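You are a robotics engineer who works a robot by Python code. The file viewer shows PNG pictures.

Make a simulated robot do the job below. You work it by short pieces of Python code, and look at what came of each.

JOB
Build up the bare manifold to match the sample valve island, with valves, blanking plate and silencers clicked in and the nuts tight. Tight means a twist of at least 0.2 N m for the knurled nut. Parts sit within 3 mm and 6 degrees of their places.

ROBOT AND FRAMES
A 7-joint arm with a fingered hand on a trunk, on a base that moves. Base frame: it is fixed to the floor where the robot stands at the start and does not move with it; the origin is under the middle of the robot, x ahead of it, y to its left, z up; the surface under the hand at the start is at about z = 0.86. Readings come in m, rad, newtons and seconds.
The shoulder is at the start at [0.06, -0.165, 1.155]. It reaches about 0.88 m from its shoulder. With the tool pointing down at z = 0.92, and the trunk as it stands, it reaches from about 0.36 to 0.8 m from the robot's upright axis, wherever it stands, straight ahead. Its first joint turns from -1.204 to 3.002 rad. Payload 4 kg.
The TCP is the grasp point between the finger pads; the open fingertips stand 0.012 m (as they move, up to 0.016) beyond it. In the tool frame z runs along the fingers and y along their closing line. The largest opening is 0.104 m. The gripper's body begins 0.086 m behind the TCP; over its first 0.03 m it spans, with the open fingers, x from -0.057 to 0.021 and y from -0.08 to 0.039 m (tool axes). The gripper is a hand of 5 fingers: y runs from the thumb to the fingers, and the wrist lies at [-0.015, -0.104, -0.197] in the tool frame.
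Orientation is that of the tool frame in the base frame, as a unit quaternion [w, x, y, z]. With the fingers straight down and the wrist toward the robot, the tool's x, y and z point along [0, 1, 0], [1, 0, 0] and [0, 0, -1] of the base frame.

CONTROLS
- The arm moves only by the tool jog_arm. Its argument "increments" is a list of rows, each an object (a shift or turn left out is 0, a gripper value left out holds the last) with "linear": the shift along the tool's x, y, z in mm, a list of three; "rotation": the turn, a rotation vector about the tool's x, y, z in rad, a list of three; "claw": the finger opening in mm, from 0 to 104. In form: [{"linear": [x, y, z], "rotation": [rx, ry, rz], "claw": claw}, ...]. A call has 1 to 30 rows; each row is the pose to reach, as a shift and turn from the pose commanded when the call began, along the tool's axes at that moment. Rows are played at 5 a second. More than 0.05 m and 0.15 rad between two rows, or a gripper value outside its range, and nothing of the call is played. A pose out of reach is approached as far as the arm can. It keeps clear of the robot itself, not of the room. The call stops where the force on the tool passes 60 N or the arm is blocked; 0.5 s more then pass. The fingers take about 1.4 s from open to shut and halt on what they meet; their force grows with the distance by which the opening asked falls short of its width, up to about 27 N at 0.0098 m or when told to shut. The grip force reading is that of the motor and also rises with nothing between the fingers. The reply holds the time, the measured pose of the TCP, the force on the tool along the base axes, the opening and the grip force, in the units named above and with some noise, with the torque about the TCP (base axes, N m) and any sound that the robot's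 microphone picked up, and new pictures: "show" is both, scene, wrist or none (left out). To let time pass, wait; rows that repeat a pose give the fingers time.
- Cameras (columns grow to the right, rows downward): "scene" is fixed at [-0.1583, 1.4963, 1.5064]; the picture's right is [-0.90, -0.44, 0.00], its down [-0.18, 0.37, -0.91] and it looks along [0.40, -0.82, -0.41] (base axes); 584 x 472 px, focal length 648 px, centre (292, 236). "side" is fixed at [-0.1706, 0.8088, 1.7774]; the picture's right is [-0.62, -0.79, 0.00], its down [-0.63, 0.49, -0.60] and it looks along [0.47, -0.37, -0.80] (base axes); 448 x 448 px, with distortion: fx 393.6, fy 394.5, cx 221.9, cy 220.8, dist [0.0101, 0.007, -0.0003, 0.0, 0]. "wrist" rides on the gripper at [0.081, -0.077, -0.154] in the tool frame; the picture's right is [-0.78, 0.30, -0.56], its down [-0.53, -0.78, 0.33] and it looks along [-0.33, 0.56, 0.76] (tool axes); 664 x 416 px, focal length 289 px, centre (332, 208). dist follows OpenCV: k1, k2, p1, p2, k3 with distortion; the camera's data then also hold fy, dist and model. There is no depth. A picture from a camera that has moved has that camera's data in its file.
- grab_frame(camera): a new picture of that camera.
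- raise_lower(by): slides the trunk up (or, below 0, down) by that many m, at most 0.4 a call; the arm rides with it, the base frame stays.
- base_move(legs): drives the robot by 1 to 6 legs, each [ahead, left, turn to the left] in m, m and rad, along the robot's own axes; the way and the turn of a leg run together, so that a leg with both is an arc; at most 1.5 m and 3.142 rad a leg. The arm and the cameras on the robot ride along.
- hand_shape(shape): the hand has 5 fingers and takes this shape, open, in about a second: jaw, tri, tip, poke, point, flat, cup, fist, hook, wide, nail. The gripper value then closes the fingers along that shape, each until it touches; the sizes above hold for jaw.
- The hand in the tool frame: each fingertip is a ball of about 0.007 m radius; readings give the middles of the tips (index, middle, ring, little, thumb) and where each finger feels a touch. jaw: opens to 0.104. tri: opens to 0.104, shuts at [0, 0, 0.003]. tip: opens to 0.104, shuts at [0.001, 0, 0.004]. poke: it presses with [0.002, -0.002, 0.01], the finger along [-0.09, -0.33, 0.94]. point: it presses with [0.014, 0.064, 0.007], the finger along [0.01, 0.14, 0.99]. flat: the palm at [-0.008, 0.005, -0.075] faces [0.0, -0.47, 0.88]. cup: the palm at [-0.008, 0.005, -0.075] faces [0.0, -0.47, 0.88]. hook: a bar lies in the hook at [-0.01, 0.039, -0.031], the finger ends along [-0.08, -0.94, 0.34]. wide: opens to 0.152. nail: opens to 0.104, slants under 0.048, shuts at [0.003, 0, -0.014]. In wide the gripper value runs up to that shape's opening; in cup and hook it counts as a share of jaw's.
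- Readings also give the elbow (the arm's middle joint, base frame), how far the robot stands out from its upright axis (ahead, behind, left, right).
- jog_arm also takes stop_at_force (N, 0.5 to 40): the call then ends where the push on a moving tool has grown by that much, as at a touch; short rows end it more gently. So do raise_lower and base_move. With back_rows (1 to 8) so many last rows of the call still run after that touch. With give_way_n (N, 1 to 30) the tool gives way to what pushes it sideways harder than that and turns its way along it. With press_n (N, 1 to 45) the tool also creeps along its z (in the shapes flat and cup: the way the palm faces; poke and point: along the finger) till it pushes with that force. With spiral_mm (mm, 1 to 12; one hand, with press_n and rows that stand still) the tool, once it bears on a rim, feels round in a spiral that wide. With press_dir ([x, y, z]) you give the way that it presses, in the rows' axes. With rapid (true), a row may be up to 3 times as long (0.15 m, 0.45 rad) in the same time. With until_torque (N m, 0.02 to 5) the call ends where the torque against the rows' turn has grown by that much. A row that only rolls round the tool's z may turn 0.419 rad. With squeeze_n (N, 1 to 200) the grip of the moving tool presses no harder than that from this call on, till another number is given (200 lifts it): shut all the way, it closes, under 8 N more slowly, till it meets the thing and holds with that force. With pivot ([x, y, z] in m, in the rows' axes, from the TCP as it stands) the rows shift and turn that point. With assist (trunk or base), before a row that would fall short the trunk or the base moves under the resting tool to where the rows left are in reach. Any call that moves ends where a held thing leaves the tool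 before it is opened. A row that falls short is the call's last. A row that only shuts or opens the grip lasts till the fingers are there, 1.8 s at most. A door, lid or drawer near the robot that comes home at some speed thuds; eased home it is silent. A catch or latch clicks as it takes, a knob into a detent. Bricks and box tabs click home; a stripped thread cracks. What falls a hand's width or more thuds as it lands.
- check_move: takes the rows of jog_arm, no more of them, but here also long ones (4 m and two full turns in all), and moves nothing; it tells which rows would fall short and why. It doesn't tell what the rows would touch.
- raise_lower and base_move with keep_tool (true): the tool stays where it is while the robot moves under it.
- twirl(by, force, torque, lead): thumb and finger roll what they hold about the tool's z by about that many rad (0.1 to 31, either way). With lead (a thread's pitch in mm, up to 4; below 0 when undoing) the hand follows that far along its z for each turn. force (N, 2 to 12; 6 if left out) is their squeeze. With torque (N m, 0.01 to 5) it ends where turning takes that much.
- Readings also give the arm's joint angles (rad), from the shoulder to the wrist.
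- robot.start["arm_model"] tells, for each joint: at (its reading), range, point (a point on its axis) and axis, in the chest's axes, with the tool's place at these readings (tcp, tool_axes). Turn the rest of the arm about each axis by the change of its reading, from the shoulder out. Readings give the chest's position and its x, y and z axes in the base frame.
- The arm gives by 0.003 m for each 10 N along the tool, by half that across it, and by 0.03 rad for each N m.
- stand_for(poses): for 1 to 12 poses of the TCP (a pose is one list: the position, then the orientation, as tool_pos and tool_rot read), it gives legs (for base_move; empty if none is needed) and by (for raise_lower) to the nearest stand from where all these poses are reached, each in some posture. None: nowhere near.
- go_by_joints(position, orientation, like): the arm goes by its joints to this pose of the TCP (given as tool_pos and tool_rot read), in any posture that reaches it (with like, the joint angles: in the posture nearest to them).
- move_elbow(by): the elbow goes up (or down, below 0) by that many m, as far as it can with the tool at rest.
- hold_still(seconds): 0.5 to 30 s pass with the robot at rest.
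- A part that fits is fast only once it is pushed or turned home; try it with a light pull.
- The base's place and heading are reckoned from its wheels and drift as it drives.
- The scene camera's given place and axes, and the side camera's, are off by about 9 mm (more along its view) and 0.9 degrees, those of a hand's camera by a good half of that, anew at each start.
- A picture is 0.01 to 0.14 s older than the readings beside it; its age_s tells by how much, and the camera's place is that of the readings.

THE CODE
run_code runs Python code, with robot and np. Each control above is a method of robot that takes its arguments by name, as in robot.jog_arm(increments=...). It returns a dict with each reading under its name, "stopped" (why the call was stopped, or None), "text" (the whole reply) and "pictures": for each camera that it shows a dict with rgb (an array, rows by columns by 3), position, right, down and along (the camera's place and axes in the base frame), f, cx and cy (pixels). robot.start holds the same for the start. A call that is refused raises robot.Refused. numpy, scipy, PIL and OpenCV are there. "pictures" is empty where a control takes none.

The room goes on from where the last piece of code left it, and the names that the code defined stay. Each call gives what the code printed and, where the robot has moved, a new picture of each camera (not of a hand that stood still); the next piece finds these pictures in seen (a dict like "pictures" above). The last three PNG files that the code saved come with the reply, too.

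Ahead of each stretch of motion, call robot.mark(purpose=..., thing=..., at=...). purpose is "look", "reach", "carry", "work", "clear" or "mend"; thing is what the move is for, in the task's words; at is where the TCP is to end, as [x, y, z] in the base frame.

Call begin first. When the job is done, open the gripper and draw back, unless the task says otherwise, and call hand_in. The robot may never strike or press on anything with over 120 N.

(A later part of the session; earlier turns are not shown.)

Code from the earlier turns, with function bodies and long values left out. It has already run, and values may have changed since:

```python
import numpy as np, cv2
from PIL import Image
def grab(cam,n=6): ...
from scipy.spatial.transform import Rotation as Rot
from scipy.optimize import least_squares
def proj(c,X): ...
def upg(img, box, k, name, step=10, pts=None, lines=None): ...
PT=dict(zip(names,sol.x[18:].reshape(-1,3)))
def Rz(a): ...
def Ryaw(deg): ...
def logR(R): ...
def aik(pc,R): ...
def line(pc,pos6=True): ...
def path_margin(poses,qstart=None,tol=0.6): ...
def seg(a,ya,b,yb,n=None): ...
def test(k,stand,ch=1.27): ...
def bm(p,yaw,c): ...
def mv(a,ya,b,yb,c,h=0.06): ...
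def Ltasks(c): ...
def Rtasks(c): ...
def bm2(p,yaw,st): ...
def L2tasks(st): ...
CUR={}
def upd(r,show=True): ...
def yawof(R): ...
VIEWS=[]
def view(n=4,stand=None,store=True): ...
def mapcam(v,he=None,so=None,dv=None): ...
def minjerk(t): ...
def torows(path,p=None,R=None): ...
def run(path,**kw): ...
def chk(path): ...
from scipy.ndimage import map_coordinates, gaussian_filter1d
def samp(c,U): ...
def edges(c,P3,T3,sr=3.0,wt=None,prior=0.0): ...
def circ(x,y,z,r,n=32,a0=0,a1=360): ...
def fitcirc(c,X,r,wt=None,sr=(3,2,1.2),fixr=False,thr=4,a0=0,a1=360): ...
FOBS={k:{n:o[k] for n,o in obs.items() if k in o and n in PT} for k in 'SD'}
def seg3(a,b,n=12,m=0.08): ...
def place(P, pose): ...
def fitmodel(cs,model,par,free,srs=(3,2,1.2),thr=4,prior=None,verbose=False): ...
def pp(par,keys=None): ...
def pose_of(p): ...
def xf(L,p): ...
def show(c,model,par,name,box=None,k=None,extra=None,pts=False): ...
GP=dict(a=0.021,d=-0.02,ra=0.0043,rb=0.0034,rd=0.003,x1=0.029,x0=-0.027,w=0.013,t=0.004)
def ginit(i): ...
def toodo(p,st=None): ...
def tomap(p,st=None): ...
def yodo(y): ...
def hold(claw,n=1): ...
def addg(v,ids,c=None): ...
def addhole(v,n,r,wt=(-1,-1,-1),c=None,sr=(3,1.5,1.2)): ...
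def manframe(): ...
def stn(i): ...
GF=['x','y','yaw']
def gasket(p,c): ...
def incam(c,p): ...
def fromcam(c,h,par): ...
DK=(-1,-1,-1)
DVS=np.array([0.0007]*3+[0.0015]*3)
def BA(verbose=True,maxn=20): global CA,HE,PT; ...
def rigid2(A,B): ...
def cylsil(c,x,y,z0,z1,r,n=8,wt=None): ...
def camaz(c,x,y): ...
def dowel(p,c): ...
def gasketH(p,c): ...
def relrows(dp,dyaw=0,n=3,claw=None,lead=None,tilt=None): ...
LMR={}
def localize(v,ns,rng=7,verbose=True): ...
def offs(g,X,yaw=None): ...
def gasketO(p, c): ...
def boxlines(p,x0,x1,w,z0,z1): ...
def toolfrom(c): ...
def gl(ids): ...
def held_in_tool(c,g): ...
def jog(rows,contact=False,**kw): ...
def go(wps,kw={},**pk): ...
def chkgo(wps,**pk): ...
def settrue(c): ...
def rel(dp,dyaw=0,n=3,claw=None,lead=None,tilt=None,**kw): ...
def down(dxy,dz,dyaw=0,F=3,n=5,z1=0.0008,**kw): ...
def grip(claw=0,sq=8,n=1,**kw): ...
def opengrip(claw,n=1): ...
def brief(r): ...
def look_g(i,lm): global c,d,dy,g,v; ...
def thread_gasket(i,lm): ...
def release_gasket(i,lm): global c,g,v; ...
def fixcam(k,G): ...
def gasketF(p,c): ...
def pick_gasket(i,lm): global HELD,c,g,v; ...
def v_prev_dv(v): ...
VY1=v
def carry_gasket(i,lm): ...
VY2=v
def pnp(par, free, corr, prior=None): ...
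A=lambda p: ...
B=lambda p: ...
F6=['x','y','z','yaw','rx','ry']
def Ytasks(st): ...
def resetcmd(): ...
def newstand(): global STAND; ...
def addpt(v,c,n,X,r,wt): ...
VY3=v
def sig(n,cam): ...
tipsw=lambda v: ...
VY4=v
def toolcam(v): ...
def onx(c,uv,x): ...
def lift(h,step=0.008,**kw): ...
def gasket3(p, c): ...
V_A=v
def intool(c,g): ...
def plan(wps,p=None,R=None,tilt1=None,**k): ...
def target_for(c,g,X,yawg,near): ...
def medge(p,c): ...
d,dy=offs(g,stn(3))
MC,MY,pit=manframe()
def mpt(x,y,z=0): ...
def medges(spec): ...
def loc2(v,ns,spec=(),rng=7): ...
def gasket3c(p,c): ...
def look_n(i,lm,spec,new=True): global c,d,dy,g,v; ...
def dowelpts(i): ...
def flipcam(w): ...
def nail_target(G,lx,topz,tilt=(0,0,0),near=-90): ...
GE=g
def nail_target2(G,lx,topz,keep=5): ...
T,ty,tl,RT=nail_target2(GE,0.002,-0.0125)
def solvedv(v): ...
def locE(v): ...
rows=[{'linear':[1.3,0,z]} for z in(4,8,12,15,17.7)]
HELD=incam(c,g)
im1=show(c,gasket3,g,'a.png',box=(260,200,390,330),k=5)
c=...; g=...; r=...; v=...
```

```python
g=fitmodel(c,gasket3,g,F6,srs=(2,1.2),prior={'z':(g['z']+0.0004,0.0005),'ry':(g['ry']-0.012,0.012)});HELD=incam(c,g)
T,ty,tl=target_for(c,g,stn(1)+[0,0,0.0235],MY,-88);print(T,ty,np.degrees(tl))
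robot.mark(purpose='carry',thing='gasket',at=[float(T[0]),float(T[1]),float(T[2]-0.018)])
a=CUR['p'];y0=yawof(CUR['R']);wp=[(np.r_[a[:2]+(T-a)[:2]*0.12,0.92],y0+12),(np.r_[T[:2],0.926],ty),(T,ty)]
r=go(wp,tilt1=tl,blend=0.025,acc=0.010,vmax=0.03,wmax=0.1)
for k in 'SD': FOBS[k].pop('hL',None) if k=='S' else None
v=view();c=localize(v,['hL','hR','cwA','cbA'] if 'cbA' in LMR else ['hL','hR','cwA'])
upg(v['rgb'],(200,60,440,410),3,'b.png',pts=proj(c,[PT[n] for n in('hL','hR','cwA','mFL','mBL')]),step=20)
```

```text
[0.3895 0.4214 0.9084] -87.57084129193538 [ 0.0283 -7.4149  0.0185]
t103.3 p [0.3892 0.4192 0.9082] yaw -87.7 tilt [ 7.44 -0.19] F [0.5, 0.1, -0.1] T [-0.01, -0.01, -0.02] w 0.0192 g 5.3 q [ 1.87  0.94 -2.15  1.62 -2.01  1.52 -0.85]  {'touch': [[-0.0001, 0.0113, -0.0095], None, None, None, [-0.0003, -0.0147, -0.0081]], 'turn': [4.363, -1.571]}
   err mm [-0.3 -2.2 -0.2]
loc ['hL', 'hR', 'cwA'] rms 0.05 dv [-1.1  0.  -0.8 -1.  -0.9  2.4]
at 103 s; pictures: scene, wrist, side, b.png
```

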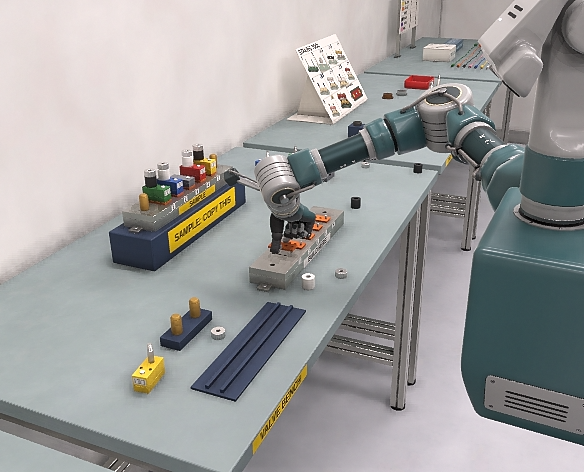

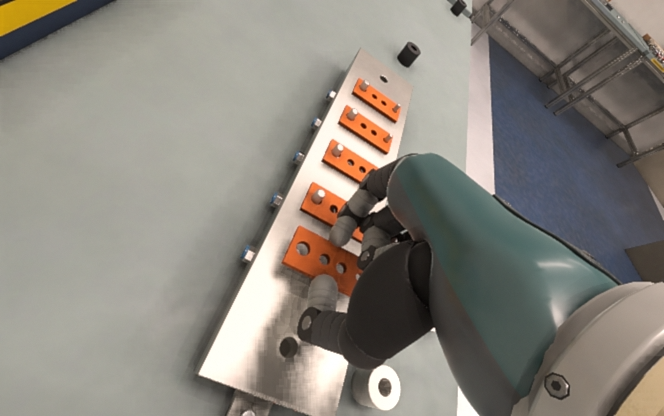

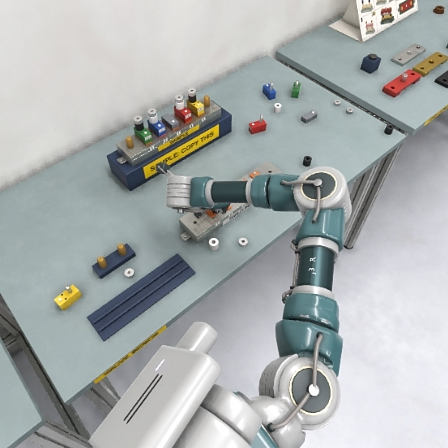

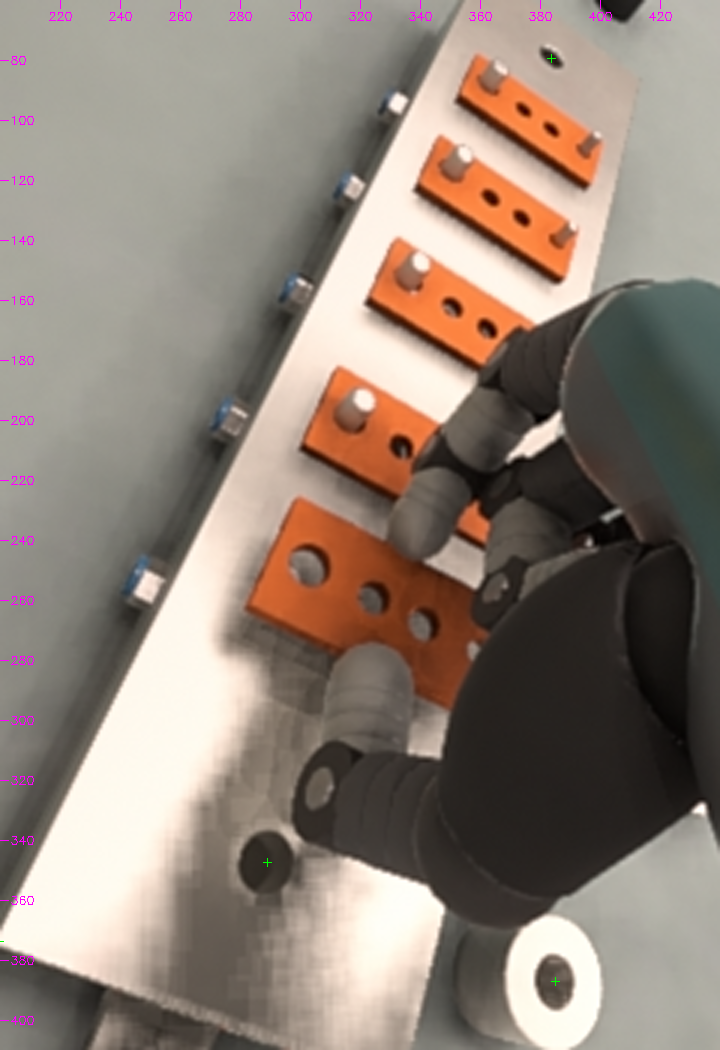

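```python
for k in 'abcd': PT.pop('d'+k,None)
for w in VIEWS:
    for k in 'abcd': w['obs'].pop('d'+k,None)
BA();MC,MY,pit=manframe();print('hR',Rz(MY).T@(PT['hR']-MC),'hL',Rz(MY).T@(PT['hL']-MC))
SP1=[('b',-0.16,0.165),('l',-0.03,0.035)];LM1=['hL','hR','cwA']
look_n(1,LM1,SP1,new=False)
show(c,gasket3,g,'a.png',box=(240,130,400,380),k=5,extra=dowelpts(2)+dowelpts(1)+dowelpts(3))
```

```text
cost 145 dof 719 HE [ 5.7 -1.9  0.6  3.8 -2.3  5.4] +- [0.4 0.4 0.7 1.1 1.  0.8]
SO {0: array([0., 0., 0.]), 1: array([-0.5, -6.2, -0.6]), 2: array([-1.1, -6.9, -0.7])}
rms [0.1, 0.12, 0.04, 0.04, 0.04, 0.03, 0.02, 0.03, 0.05, 0.04, 0.03, 0.03, 0.03, 0.03, 0.04, 0.03, 0.02, 0.04, 0.05, 0.04, 0.04, 0.04, 0.05, 0.03, 0.04, 0.02, 0.05, 0.03, 0.03, 0.04, 0.03, 0.04, 0.04, 0.05, 0.04, 0.05, 0.03, 0.03, 0.05, 0.03, 0.03, 0.02]
dv [[-0.1, 1.3, 0.8, -0.6, -0.0, 0.6], [-0.2, -0.3, -0.1, -0.0, -0.0, 0.1], [0.4, 0.5, 0.0, 0.0, 0.1, -0.0], [-0.3, 0.1, -0.1, 0.3, 0.1, 0.1]]
z {'man': 0.8966, 'gas': 0.8775, 'nut': 0.8724, 'coil': 0.8847, 'dot': 0.8926, 'st': 0.9249, 'tray': 0.8648, 'sil': 0.9132}
hR [ 0.0014 -0.1471 -0.    ] hL [ 0.001   0.1484 -0.0001]
   edges n 35 med 0.20 loc ['hL', 'hR', 'cwA'] rms 0.50 dv [-0.6 -0.4 -0.9 -1.3  0.7  0.3]
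   slip chroma [0.36 0.47] 0.46 red [0.05 0.22] 0.17
   off mm [-0.98 -1.24 22.45] yaw -0.03 tilt [-0.1 -0.1] rms 0.33 n 90
at 103 s; pictures: a.png
```

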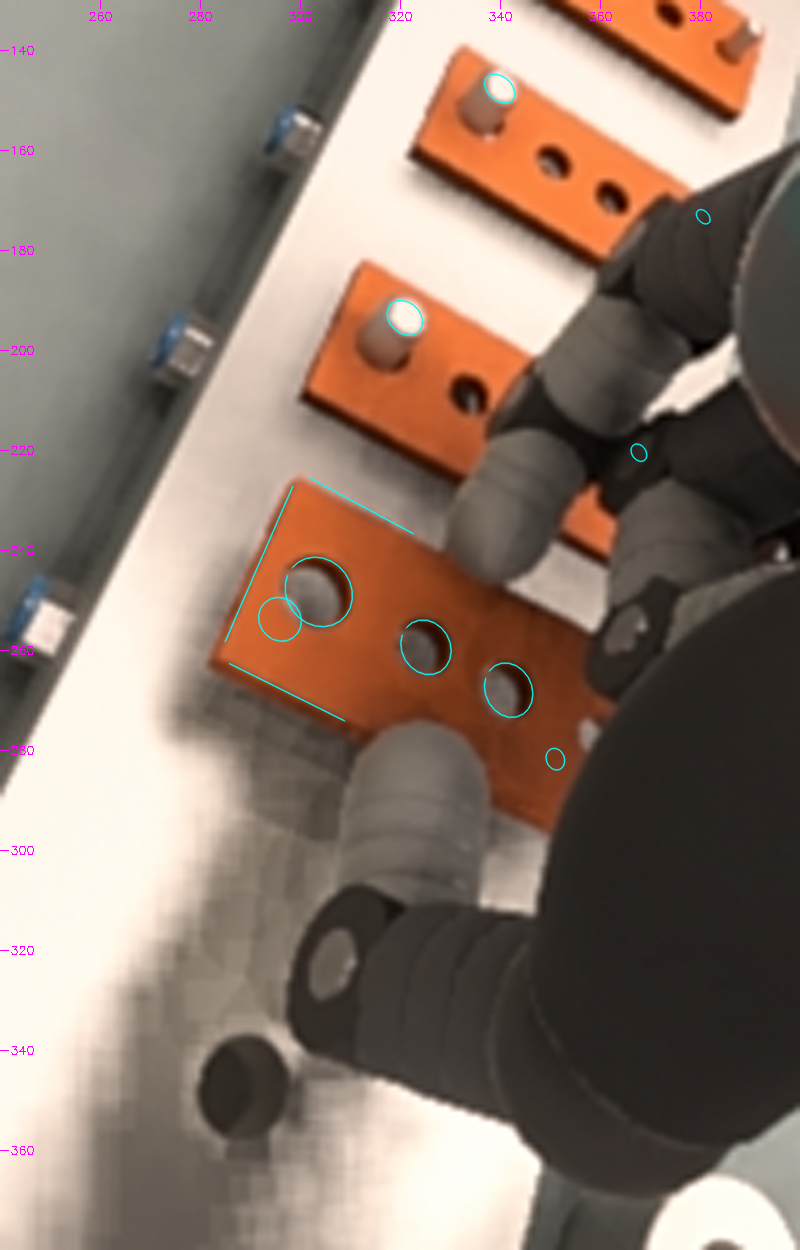

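```python
rel([0.0008,0.0008,0.0198-d[2]],0,n=2,lead=1);look_n(1,LM1,SP1)
if np.hypot(*d[:2])<0.0012 and abs(dy)<1.5:
    r=down(-d[:2]*0.5,d[2]-0.002,0,F=2.5,n=7);look_n(1,LM1,SP1)
show(c,gasket3,g,'a.png',box=(270,210,380,310),k=9,extra=dowelpts(1))
```

```text
t104.1 p [0.3887 0.4214 0.9067] yaw -87.7 tilt [ 7.44 -0.19] F [-0.6, -1.1, -0.2] T [-0.01, 0.0, 0.0] w 0.0192 g 4.5 q [ 1.86  0.93 -2.15  1.61 -2.01  1.52 -0.84]  {'touch': [[-0.0001, 0.0125, -0.0083], None, None, None, [-0.0001, -0.014, -0.0082]], 'turn': [4.363, -1.571]}
   asked [ 0.8  0.8 -2.6] moved [-0.5  2.2 -1.5]
   edges n 35 med 0.13 loc ['hR', 'cwA'] rms 0.59 dv [-1.   0.1  0.7 -0.1  0.1 -0.8]
   slip chroma [0.35 0.51] 0.66 red [0.08 0.23] 0.18
   off mm [-0.04  0.54 20.11] yaw 0.02 tilt [-0.1 -0.1] rms 0.27 n 93
t106.3 p [0.3896 0.4216 0.8904] yaw -87.7 tilt [ 7.44 -0.19] F [0.1, -0.4, 0.2] T [0.0, -0.03, 0.01] w 0.0196 g 4.7 q [ 1.83  0.92 -2.15  1.61 -2.03  1.5  -0.82] STOP:stopped in row 8: the force on the tool changed by as much as was asked; the commanded pose now lies on the row's line, as far along as the tool got {'touch': [[0.0003, 0.0135, -0.0089], None, None, None, [-0.0005, -0.0139, -0.0079]], 'turn': [4.363, -1.571]}
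   asked [  0.   -0.3 -18.1] moved [  0.9   0.2 -16.3]
   edges n 34 med 0.10 loc ['cwA'] rms 0.58 dv [-0.6 -0.4 -0.6  0.6 -0.1 -1.3]
   slip chroma [ 0.13 -0.15] 0.58 red [-0.06 -0.2 ] 0.01
   off mm [-0.31  0.1   5.3 ] yaw -0.15 tilt [ 0.  -0.1] rms 0.35 n 90
at 106 s; pictures: scene, wrist, side, a.png
```

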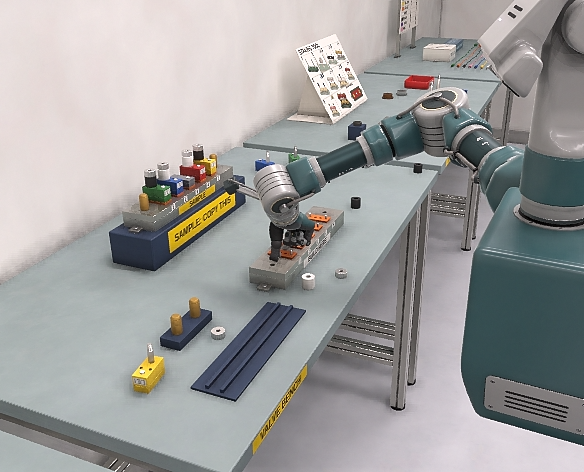

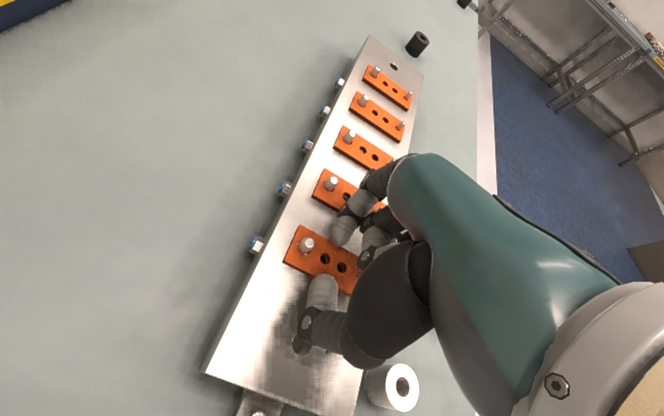

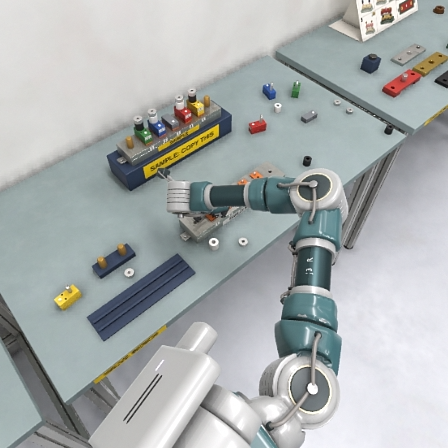

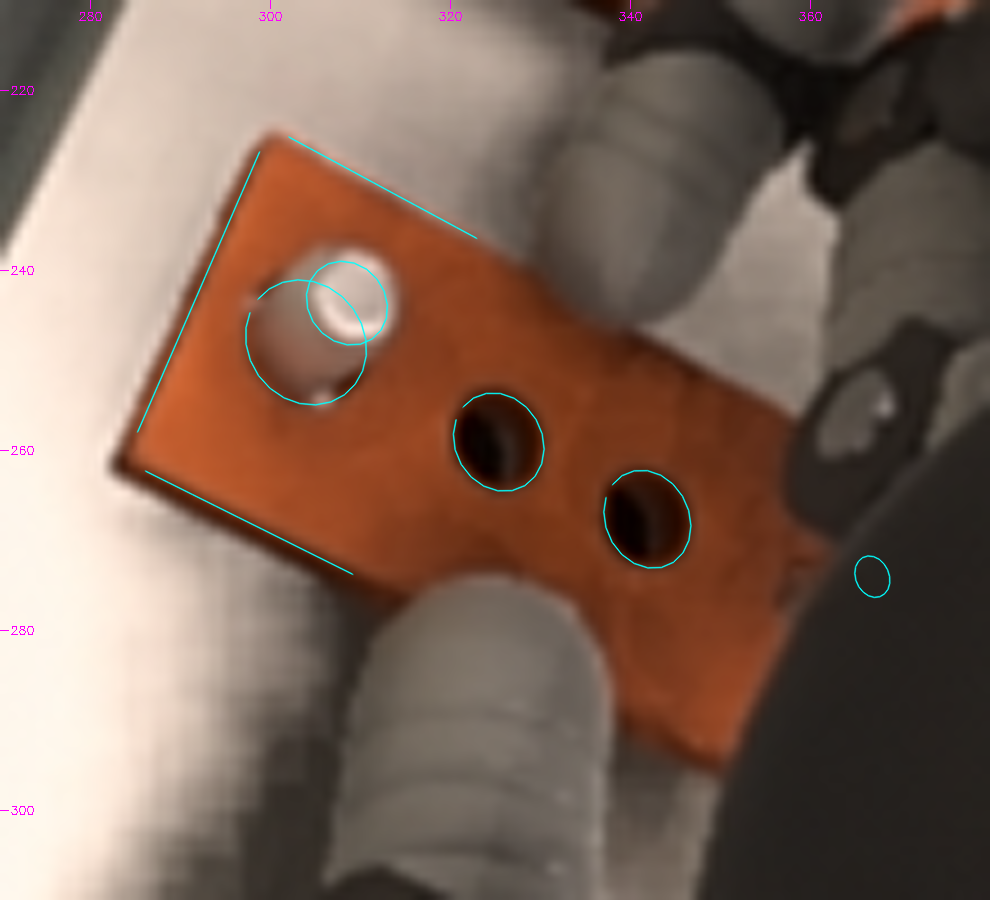

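```python
robot.mark(purpose='clear',thing='gasket',at=[float(x) for x in CUR['p']+[0,0,0.03]])
opengrip(36)
YV=[VY1,VY2,VY3,VY4,V_A]
YC=[mapcam(w,dv=w['dv']) for w in YV]
ims=[]
for cc in (YC[0],YC[3]):
    u=proj(cc,[0.411,0.836,0.89])[0];ims.append(upg(cc['rgb'],(int(u[0])-75,int(u[1])-75,int(u[0])+75,int(u[1])+75),6,None,step=20))
Image.fromarray(np.hstack(ims)).save('a.png')
print(PT['yh1'],PT['yh2'],PT['dotY'])
```

```text
t107.8 p [0.3895 0.4215 0.8904] yaw -87.7 tilt [ 7.44 -0.19] F [-0.5, 0.4, -0.3] T [0.0, 0.0, 0.03] w 0.0365 g 0.1 q [ 1.83  0.92 -2.15  1.61 -2.03  1.5  -0.82]  {'mean force': [0.02, -0.07, 0.5], 'turn': [4.363, -1.571]}
Traceback (most recent call last):
  File "code70", line 9, in <module>
    Image.fromarray(np.hstack(ims)).save('a.png')
                    ~~~~~~~~~^^^^^
ValueError: all the input array dimensions except for the concatenation axis must match exactly, but along dimension 0, the array at index 0 has size 834 and the array at index 1 has size 900
at 108 s; pictures: scene, wrist, side
```

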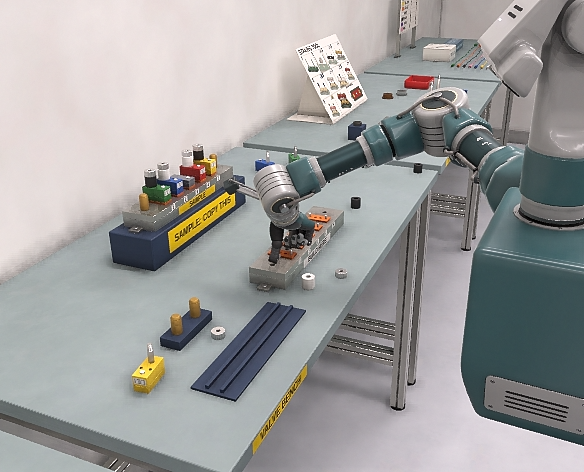

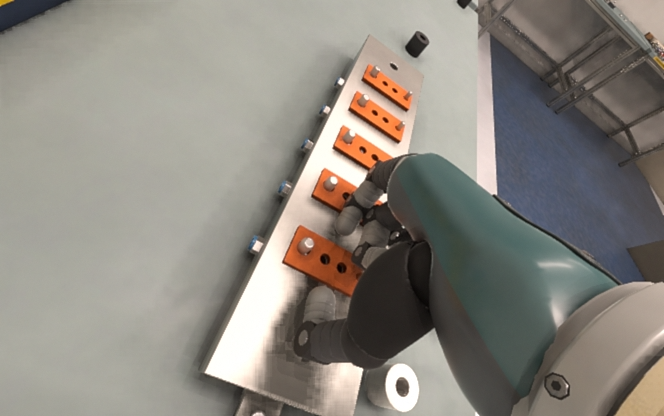

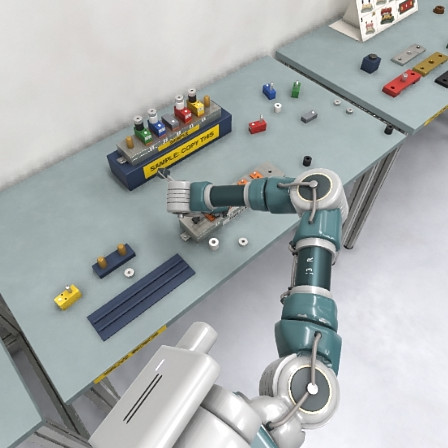

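```python
def hcat(ims,name):
    h=max(i.shape[0] for i in ims);Image.fromarray(np.hstack([np.pad(i,((0,h-i.shape[0]),(0,0),(0,0))) for i in ims])).save(name)
print(PT['yh1'],PT['yh2'],PT['dotY'])
def valve(p,c):
    x1,x0,w,h=p['x1'],p['x0'],p['w'],p['h']   # origin on the top face, x toward the stem end
    _,R=place(np.zeros((1,3)),pose_of(p)) if '_cl' not in p else (0,0)
    cl=p['_cl'][id(c)] if '_cl' in p else R.T@(c['position']-pose_of(p)[:3])
    L=[];use=p.get('_use','tbvsdk')
    C=[(x1,-w),(x1,w),(x0,w),(x0,-w)];N=[(1,0),(0,1),(-1,0),(0,-1)]
    vis=[(cl[:2]-C[i])@np.array(N[i])>0.004 for i in range(4)]
    for i in range(4):
        a,b=C[i],C[(i+1)%4]
        if 't' in use: L.append(seg3(a+(0,),b+(0,),20 if i%2 else 12)+(None,))
        if vis[i] and 'b' in use: L.append(seg3(a+(-h,),b+(-h,),20 if i%2 else 12)+(None,))
        if (vis[i]!=vis[i-1]) and 'v' in use: L.append(seg3(a+(-h,),a+(0,),10)+(None,))
    if 's' in use:
        for sg in(1,-1): L.append(circ(p['sx'],sg*p['sy'],0.0003,p['sr'],14)+(None,))
    if 'd' in use: L.append(circ(p['dx'],0,p['dh'],p['dr'],20)+(None,))
    if 'k' in use:
        fc={'position':cl};az=camaz(fc,p['kx'],0)
        L+=[circ(p['kx'],0,0,p['kr'],10,az-70,az+70)+(None,)]+cylsil(fc,p['kx'],0,0.002,0.018,p['kr'],8,None)
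    return xf(L,p)
def fixcl(p,cs):
    _,R=place(np.zeros((1,3)),pose_of(p));p=dict(p);p['_cl']={id(c):R.T@(c['position']-pose_of(p)[:3]) for c in cs};return p
VP=dict(x1=0.029,x0=-0.027,w=0.013,h=0.028,sx=-0.008,sy=0.0085,sr=0.0026,dx=-0.018,dh=0.002,dr=0.0048,kx=0.014,kr=0.0045)
m=(PT['yh1']+PT['yh2'])/2;u=PT['yh1']-PT['yh2'];yw=np.arctan2(u[1],u[0])-np.pi/2
X=m+Rz(yw)@[0.008,0,0];y0=dict(VP,x=X[0],y=X[1],z=0.8905,yaw=yw);pp(y0)
hcat([show(cc,valve,y0,None,k=6) for cc in (YC[0],YC[3])],'a.png')
```

```text
[0.4171 0.8487 0.8911] [0.4013 0.846  0.891 ] [0.4076 0.8581 0.8926]
{'x1': 29.0, 'x0': -27.0, 'w': 13.0, 'h': 28.0, 'sx': -8.0, 'sy': 8.5, 'sr': 2.6, 'dx': -18.0, 'dh': 2.0, 'dr': 4.8, 'kx': 14.0, 'kr': 4.5, 'x': 410.51, 'y': 839.48, 'z': 890.5, 'yaw': -80.44} rms 0.00 n 0 {}
at 108 s; pictures: a.png
```

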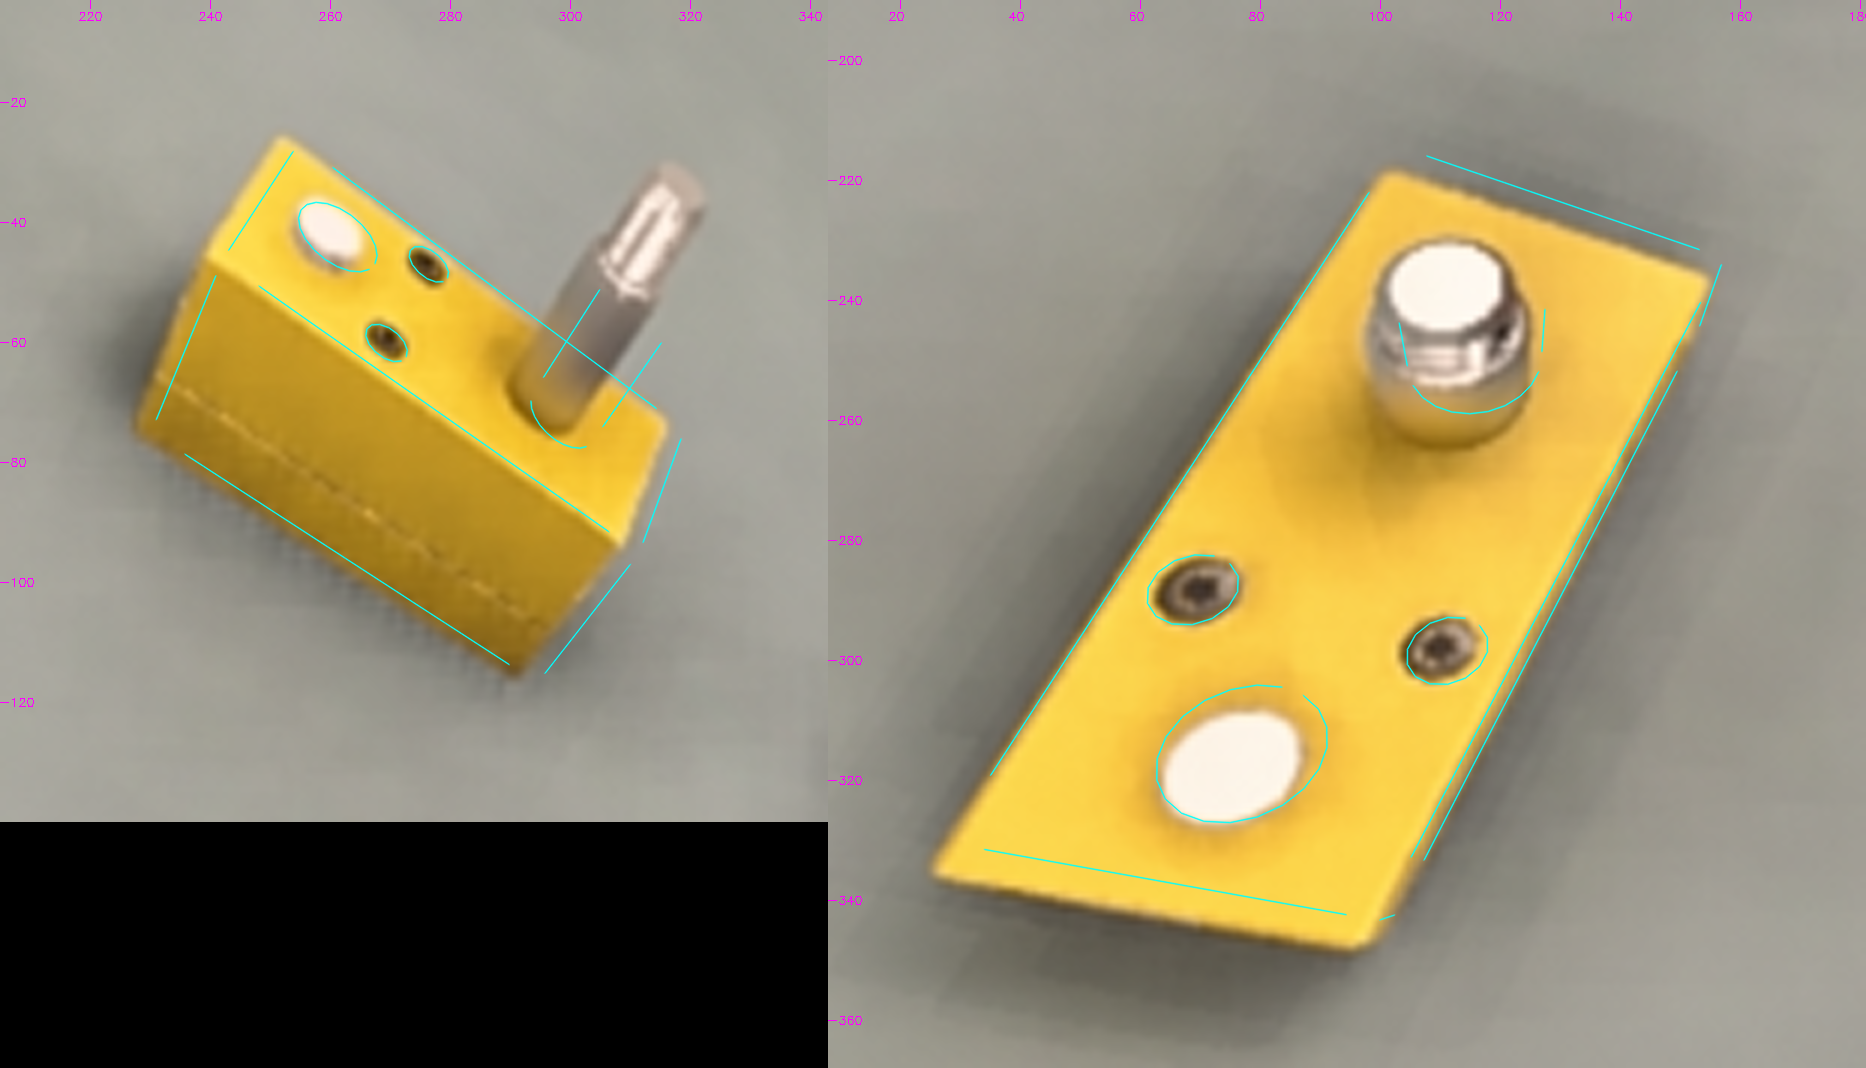

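```python
_YM=np.array([[0.299,0.587,0.114],[0.2,-0.17,-0.03],[-0.07,-0.13,0.2]])*1.7
def edges(c,P3,T3,sr=3.0,wt=None,prior=0.5):
    u=proj(c,P3);t=proj(c,P3+T3*1e-4)-u;t/=np.linalg.norm(t,axis=1)[:,None]+1e-12;n=np.c_[t[:,1],-t[:,0]]
    o=np.arange(-sr-1.5,sr+1.51,0.25)
    pr=sum(samp(c,u[:,None,:]+o[None,:,None]*n[:,None,:]+k*t[:,None,:]) for k in(-0.6,0,0.6))/3
    g=gaussian_filter1d(pr,2.0,axis=1,order=1)*4
    m=np.linalg.norm(g@_YM.T,axis=2) if wt is None else g@np.array(wt,float)
    mm=m*np.exp(-0.5*prior*(o/sr)**2)[None]; mm[:,np.abs(o)>sr]=-1e9
    ar=np.arange(len(u));i=mm.argmax(1)
    for _ in range(3):
        i=np.clip(i,2,len(o)-3);i=i+(m[ar,i+1]>m[ar,i]).astype(int)-(m[ar,i-1]>np.maximum(m[ar,i],m[ar,i+1])).astype(int)
    a,b,d=m[ar,i-1],m[ar,i],m[ar,i+1]
    den=a-2*b+d; off=o[i]+0.25*np.clip(0.5*(a-d)/np.where(np.abs(den)>1e-9,den,-1e-9),-1,1)
    ok=(b>=a)&(b>=d)&(u[:,0]>3)&(u[:,1]>3)&(u[:,0]<c['avg'].shape[1]-3)&(u[:,1]<c['avg'].shape[0]-3)
    return u+off[:,None]*n,n,b*ok
X=m+Rz(yw)@[0.006,0,0];y0=dict(VP,x=X[0],y=X[1],z=0.8905,yaw=yw,sx=-0.006,sy=0.008,sr=0.0025,dx=-0.017,dr=0.004,kx=0.013)
cs_=YC[:4]
y1=fitmodel(cs_,valve,fixcl(y0,cs_),['x','y','z','yaw','x1','w','h','sx','sy','sr','dx','dh','dr','kx','kr'],srs=(3,2,1.5,1.2));pp(y1)
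hcat([show(cc,valve,y1,None,k=6) for cc in (YC[0],YC[3])],'a.png')
# stem profile
for cc in YC[:3]:
    for z0,z1 in((0.003,0.018),(0.024,0.033)):
        def stem(p,c):
            X=place(np.array([[y1['kx'],0,0]]),pose_of(y1))[0][0];return cylsil(c,X[0],X[1],X[2]+z0,X[2]+z1,p['r'],10,None)
        pp(fitmodel(cc,stem,dict(r=0.004),['r'],srs=(2,1.2)))
KX=place(np.array([[y1['kx'],0,0]]),pose_of(y1))[0][0]
def top(p,c): return [circ(KX[0],KX[1],p['z'],p['r'],20)+(None,)]
pp(fitmodel([YC[3],YC[4]],top,dict(z=KX[2]+0.035,r=0.003),['z','r']))
show(YC[0],top,dict(z=KX[2]+0.035,r=0.003),'b.png',box=(270,0,340,90),k=10,extra=[circ(KX[0],KX[1],KX[2]+z,r_,24,0,359)[0] for z,r_ in((0.01,0.0045),(0.022,0.0045),(0.03,0.0038))])
```

```text
{'x1': 28.95, 'x0': -27.0, 'w': 12.99, 'h': 29.2, 'sx': -6.01, 'sy': 8.01, 'sr': 2.46, 'dx': -17.1, 'dh': 2.95, 'dr': 3.82, 'kx': 12.96, 'kr': 4.89, 'x': 410.2, 'y': 841.42, 'z': 890.18, 'yaw': -80.46} rms 0.24 n 691 {'x': 0.02, 'y': 0.03, 'z': 0.04, 'yaw': 0.06, 'x1': 0.04, 'w': 0.02, 'h': 0.09, 'sx': 0.04, 'sy': 0.04, 'sr': 0.02, 'dx': 0.05, 'dh': 0.08, 'dr': 0.03, 'kx': 0.04, 'kr': 0.02}
{'r': 4.85} rms 0.11 n 20 {'r': 0.05}
{'r': 2.31} rms 0.55 n 20 {'r': 0.08}
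{'r': 4.95} rms 0.11 n 20 {'r': 0.05}
{'r': 2.9} rms 0.22 n 20 {'r': 0.06}
{'r': 4.93} rms 0.05 n 20 {'r': 0.05}
{'r': 2.84} rms 0.15 n 19 {'r': 0.06}
{'z': 924.51, 'r': 3.02} rms 0.44 n 40 {'z': 0.11, 'r': 0.03}
at 108 s; pictures: a.png, b.png
```

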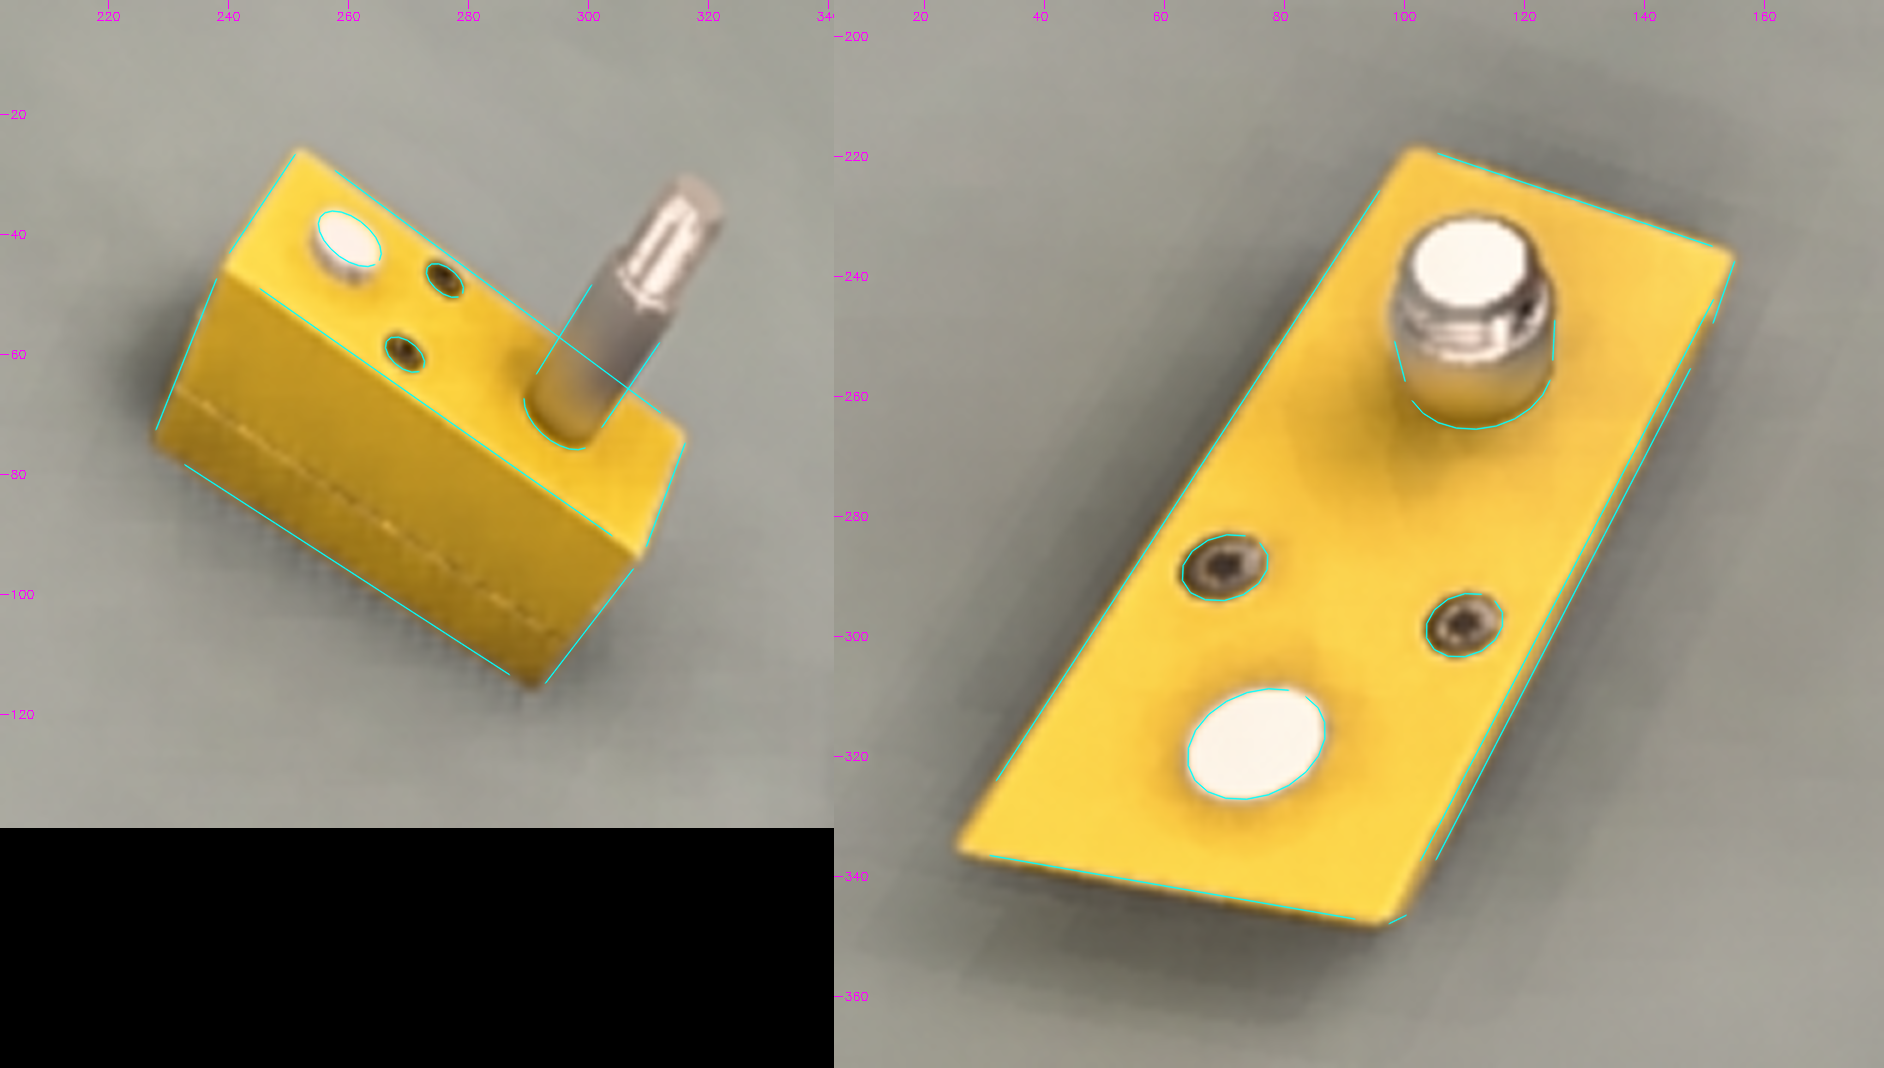

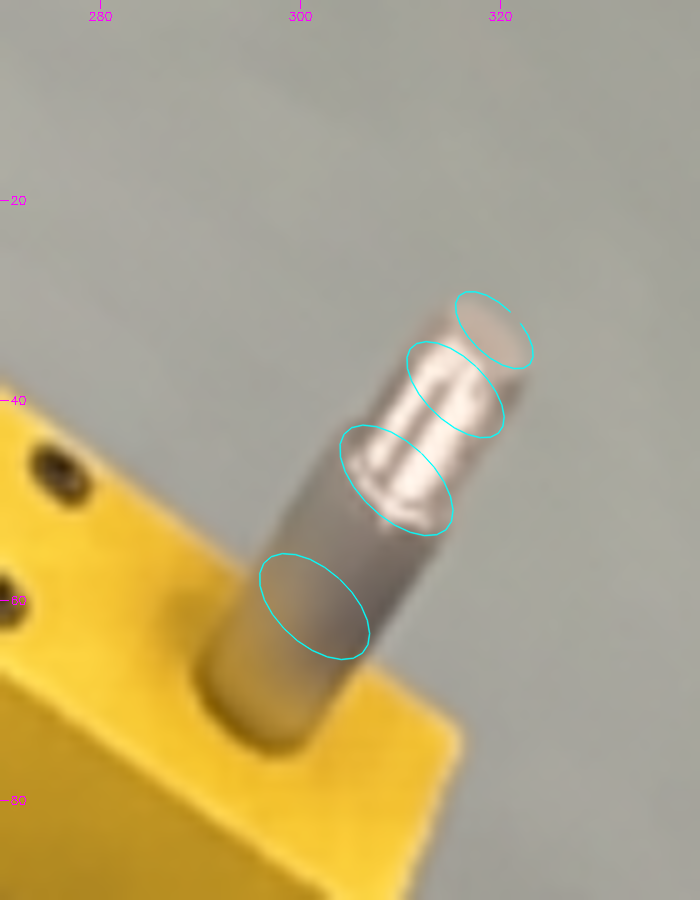

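```python
VP.update({k:y1[k] for k in('sx','sy','sr','dx','dh','dr','kx','kr')});VP.update(h=0.0285,kr=0.0048)
tc=toolcam(VY4)
print('middle DIP',onx(tc,(357.7,254.3),-0.002),'PIP',onx(tc,(371.5,213.5),-0.003))
Sx=grab('scene',3);csx=fixcam('S',Sx)
tw=np.array([tomap(CUR['R']@np.array(t)+CUR['p']) for t in CUR['fingertips']])
upg(Sx['rgb'],(255,195,335,275),12,'a.png',pts=proj(csx,tw))
print(CUR['fingertips'])
```

```text
middle DIP [-0.002   0.0019 -0.0317] PIP [-0.003   0.0316 -0.0327]
[[0.002, 0.0251, -0.0147], [-0.0085, -0.0022, -0.0476], [-0.0254, -0.0064, -0.057], [-0.0376, -0.0066, -0.0646], [0.0019, -0.0259, -0.0152]]
at 108 s; pictures: a.png
```

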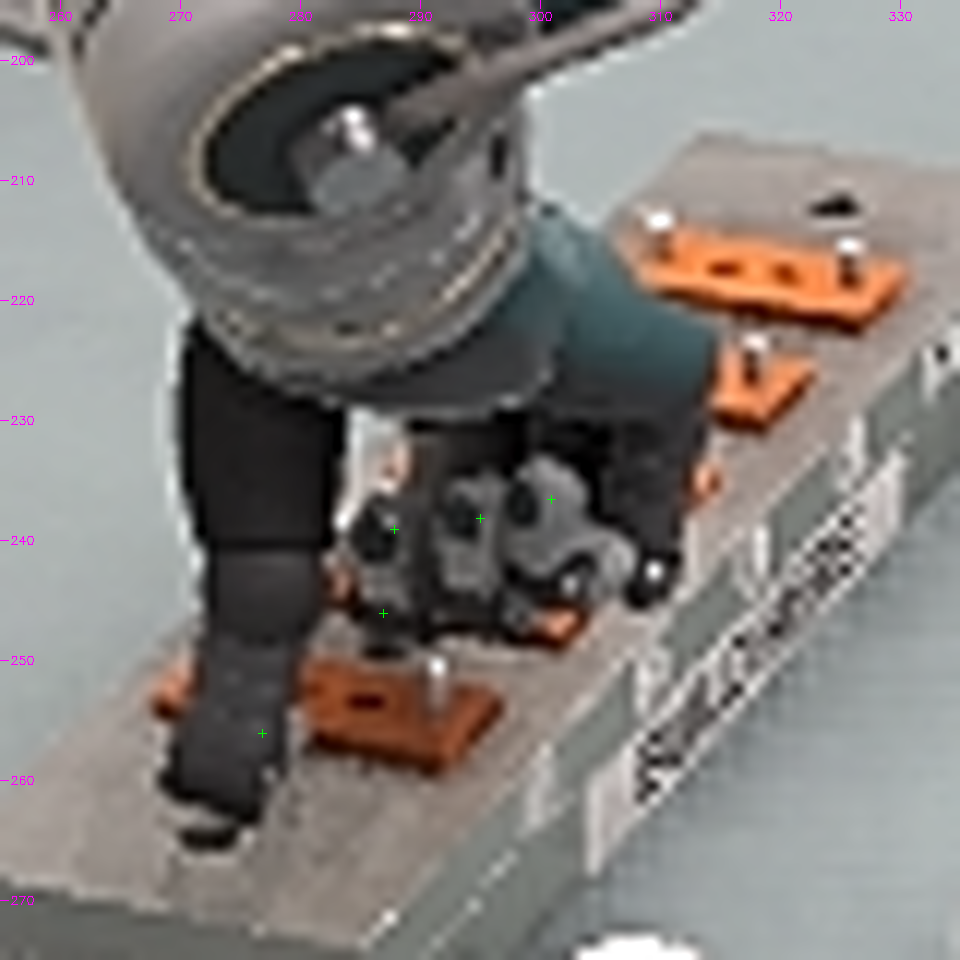

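```python
YEL={k:a for k,a in y1.items() if not k.startswith('_')}
def valve_target(G,depth=0.008,lean=0,flip=False,near=-90):
    X=place(np.array([[0.001,0,-depth]]),pose_of(G))[0][0];ty=yodo(np.degrees(G['yaw'])+(180 if flip else 0));ty=near+((ty-near+180)%360-180)
    R=Ryaw(ty)@Rot.from_rotvec([0,np.radians(lean),0]).as_matrix()
    return toodo(X)-R@[0.0002,-0.0004,0.0037],ty,logR(R@Ryaw(ty).T),R
def shape(nm):
    r=upd(robot.hand_shape(shape=nm));CUR['claw']=104;print('   tips',r['fingertips']);return r
T,ty,tl,RT=valve_target(YEL);print(T,ty)
robot.mark(purpose='reach',thing='yellow valve',at=[float(x) for x in T])
a=CUR['p'];H=np.r_[T[:2],0.95]
r=go([(np.r_[a[:2],0.94],yawof(CUR['R'])),(H,ty)],blend=0.035)
shape('tri')
v=view();c=mapcam(v)
def fitvalve(c,G,free=GF,srs=(4,2,1.2),use='tbvsdk',**k):
    if 'mask' not in c: c['mask']=handmask(c)
    g=fitmodel(c,valve,fixcl(dict(G,_use=use),[c]),free,srs=srs,**k);g.pop('_cl');return g
def handmask(c): return np.zeros(c['avg'].shape[:2],bool)
g=fitvalve(c,YEL);pp(g,GF);pp(YEL,GF);show(c,valve,g,'a.png',pts=True)
```

```text
[0.411  0.847  0.8859] -80.41767492995882
t111.6 p [0.4115 0.8484 0.9499] yaw -80.5 tilt [ 0.01 -0.11] F [0.1, 0.0, -0.3] T [0.02, -0.03, -0.02] w 0.0366 g 0.0 q [ 1.72 -0.07 -1.84  1.06 -1.71  1.91 -0.7 ]  {'turn': [0.698, -2.269]}
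   err mm [ 0.5  1.4 -0.1]
t112.5 p [0.4117 0.8482 0.95  ] yaw -80.5 tilt [ 0.12 -0.1 ] F [-0.6, 0.0, -0.5] T [0.01, 0.0, 0.03] w 0.0989 g 0.1 q [ 1.72 -0.07 -1.84  1.06 -1.71  1.91 -0.7 ]  
   tips [[0.0081, 0.058, 0.0033], [-0.0084, 0.0534, 0.0044], [-0.0258, -0.0069, -0.0549], [-0.036, -0.0082, -0.0617], [0.0009, -0.0581, 0.0021]]
{'x': 409.42, 'y': 840.83, 'yaw': -80.42} rms 0.22 n 188 {'x': 0.03, 'y': 0.04, 'yaw': 0.13}
{'x': 410.2, 'y': 841.42, 'yaw': -80.46} rms 0.00 n 0 {}
at 112 s; pictures: scene, wrist, side, a.png
```

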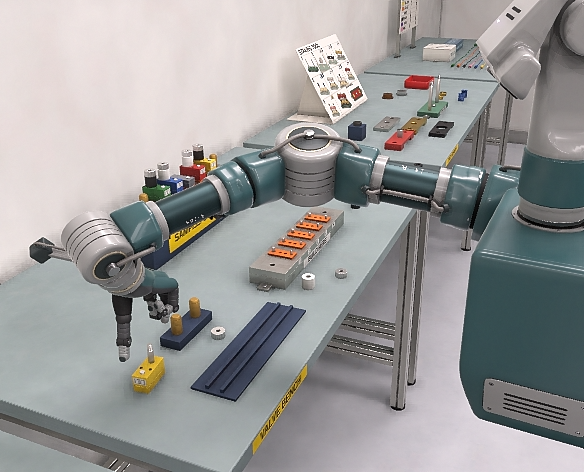

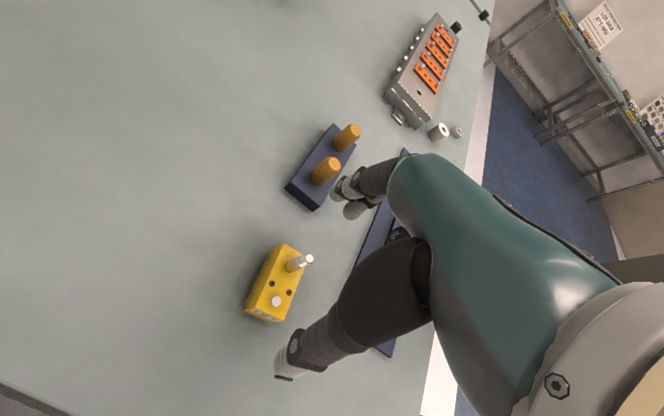

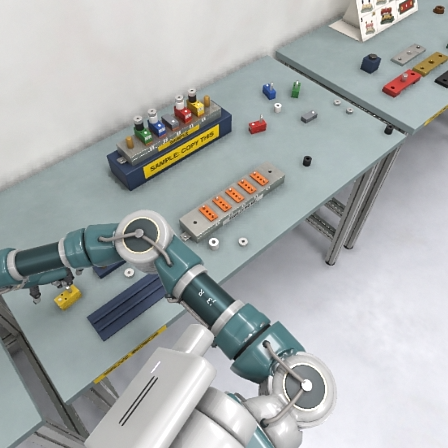

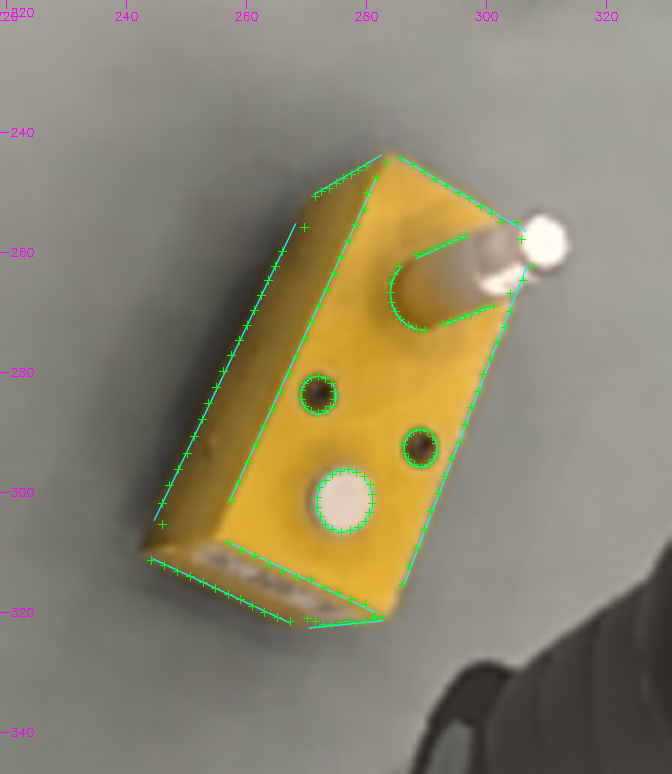

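```python
_valve0=valve
def valve(p,c):
    L=_valve0(p,c)
    if 'e' in p.get('_use',''): L+=xf([circ(p['kx'],0,0.0345,0.003,16)+(None,)],p)
    return L
def fitvalve(c,G,free=GF,srs=(4,2,1.2),use='tbvsdke',**k):
    g=fitmodel(c,valve,fixcl(dict(G,_use=use),[c]),free,srs=srs,**k);g.pop('_cl');return g
T,ty,tl,RT=valve_target(g);YEL=dict(g)
r=go([(T+[0,0,0.02],ty,72),(T,ty,70)],vmax=0.025,acc=0.012)
r=grip(0,20)
v=view();c=mapcam(v);g=fitvalve(c,YEL);pp(g,F6);HELD=incam(c,g);print(intool(c,g))
g2=fitvalve(c,dict(g,rx=0,ry=0),F6);pp(g2,F6)
show(c,valve,g,'a.png',pts=True)
```

```text
t114.0 p [0.4098 0.8469 0.8873] yaw -80.5 tilt [ 0.01 -0.11] F [0.1, -0.4, 0.4] T [-0.03, 0.01, 0.03] w 0.0739 g 3.7 q [ 1.52 -0.06 -1.74  1.03 -1.93  1.92 -0.68]  {'turn': [0.698, -2.269]}
   err mm [-0.4  0.5  1.4]
t115.7 p [0.4099 0.8466 0.8874] yaw -80.5 tilt [ 0.12 -0.1 ] F [-0.2, 0.4, -1.0] T [0.04, 0.0, -0.01] w 0.0483 g 19.4 q [ 1.52 -0.06 -1.74  1.03 -1.93  1.92 -0.68]  {'mean force': [0.25, -0.02, 0.18], 'touch': [[0.0096, 0.0246, 0.0036], [-0.0089, 0.0247, 0.0036], None, None, [0.0004, -0.0312, 0.0032]], 'turn': [0.698, -2.269]}
   tips [[0.0087, 0.0287, 0.004], [-0.0094, 0.03, 0.0046], [-0.0252, -0.0059, -0.0602], [-0.035, -0.0079, -0.0662], [-0.0003, -0.0365, 0.0029]]
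{'x': 410.65, 'y': 842.7, 'z': 890.18, 'yaw': -80.36} rms 0.43 n 194 {'x': 0.03, 'y': 0.04, 'yaw': 0.13}
(array([ 0.001 , -0.0036, -0.0038]), array([[ 0.0018,  1.    ,  0.0019],
       [ 1.    , -0.0018, -0.0005],
       [-0.0005,  0.0019, -1.    ]]))
{'x': 410.33, 'y': 842.21, 'z': 889.08, 'yaw': -80.17, 'rx': -0.57, 'ry': 0.5} rms 0.30 n 192 {'x': 0.09, 'y': 0.11, 'z': 0.21, 'yaw': 0.12, 'rx': 0.11, 'ry': 0.14}
at 116 s; pictures: scene, wrist, side, a.png
```

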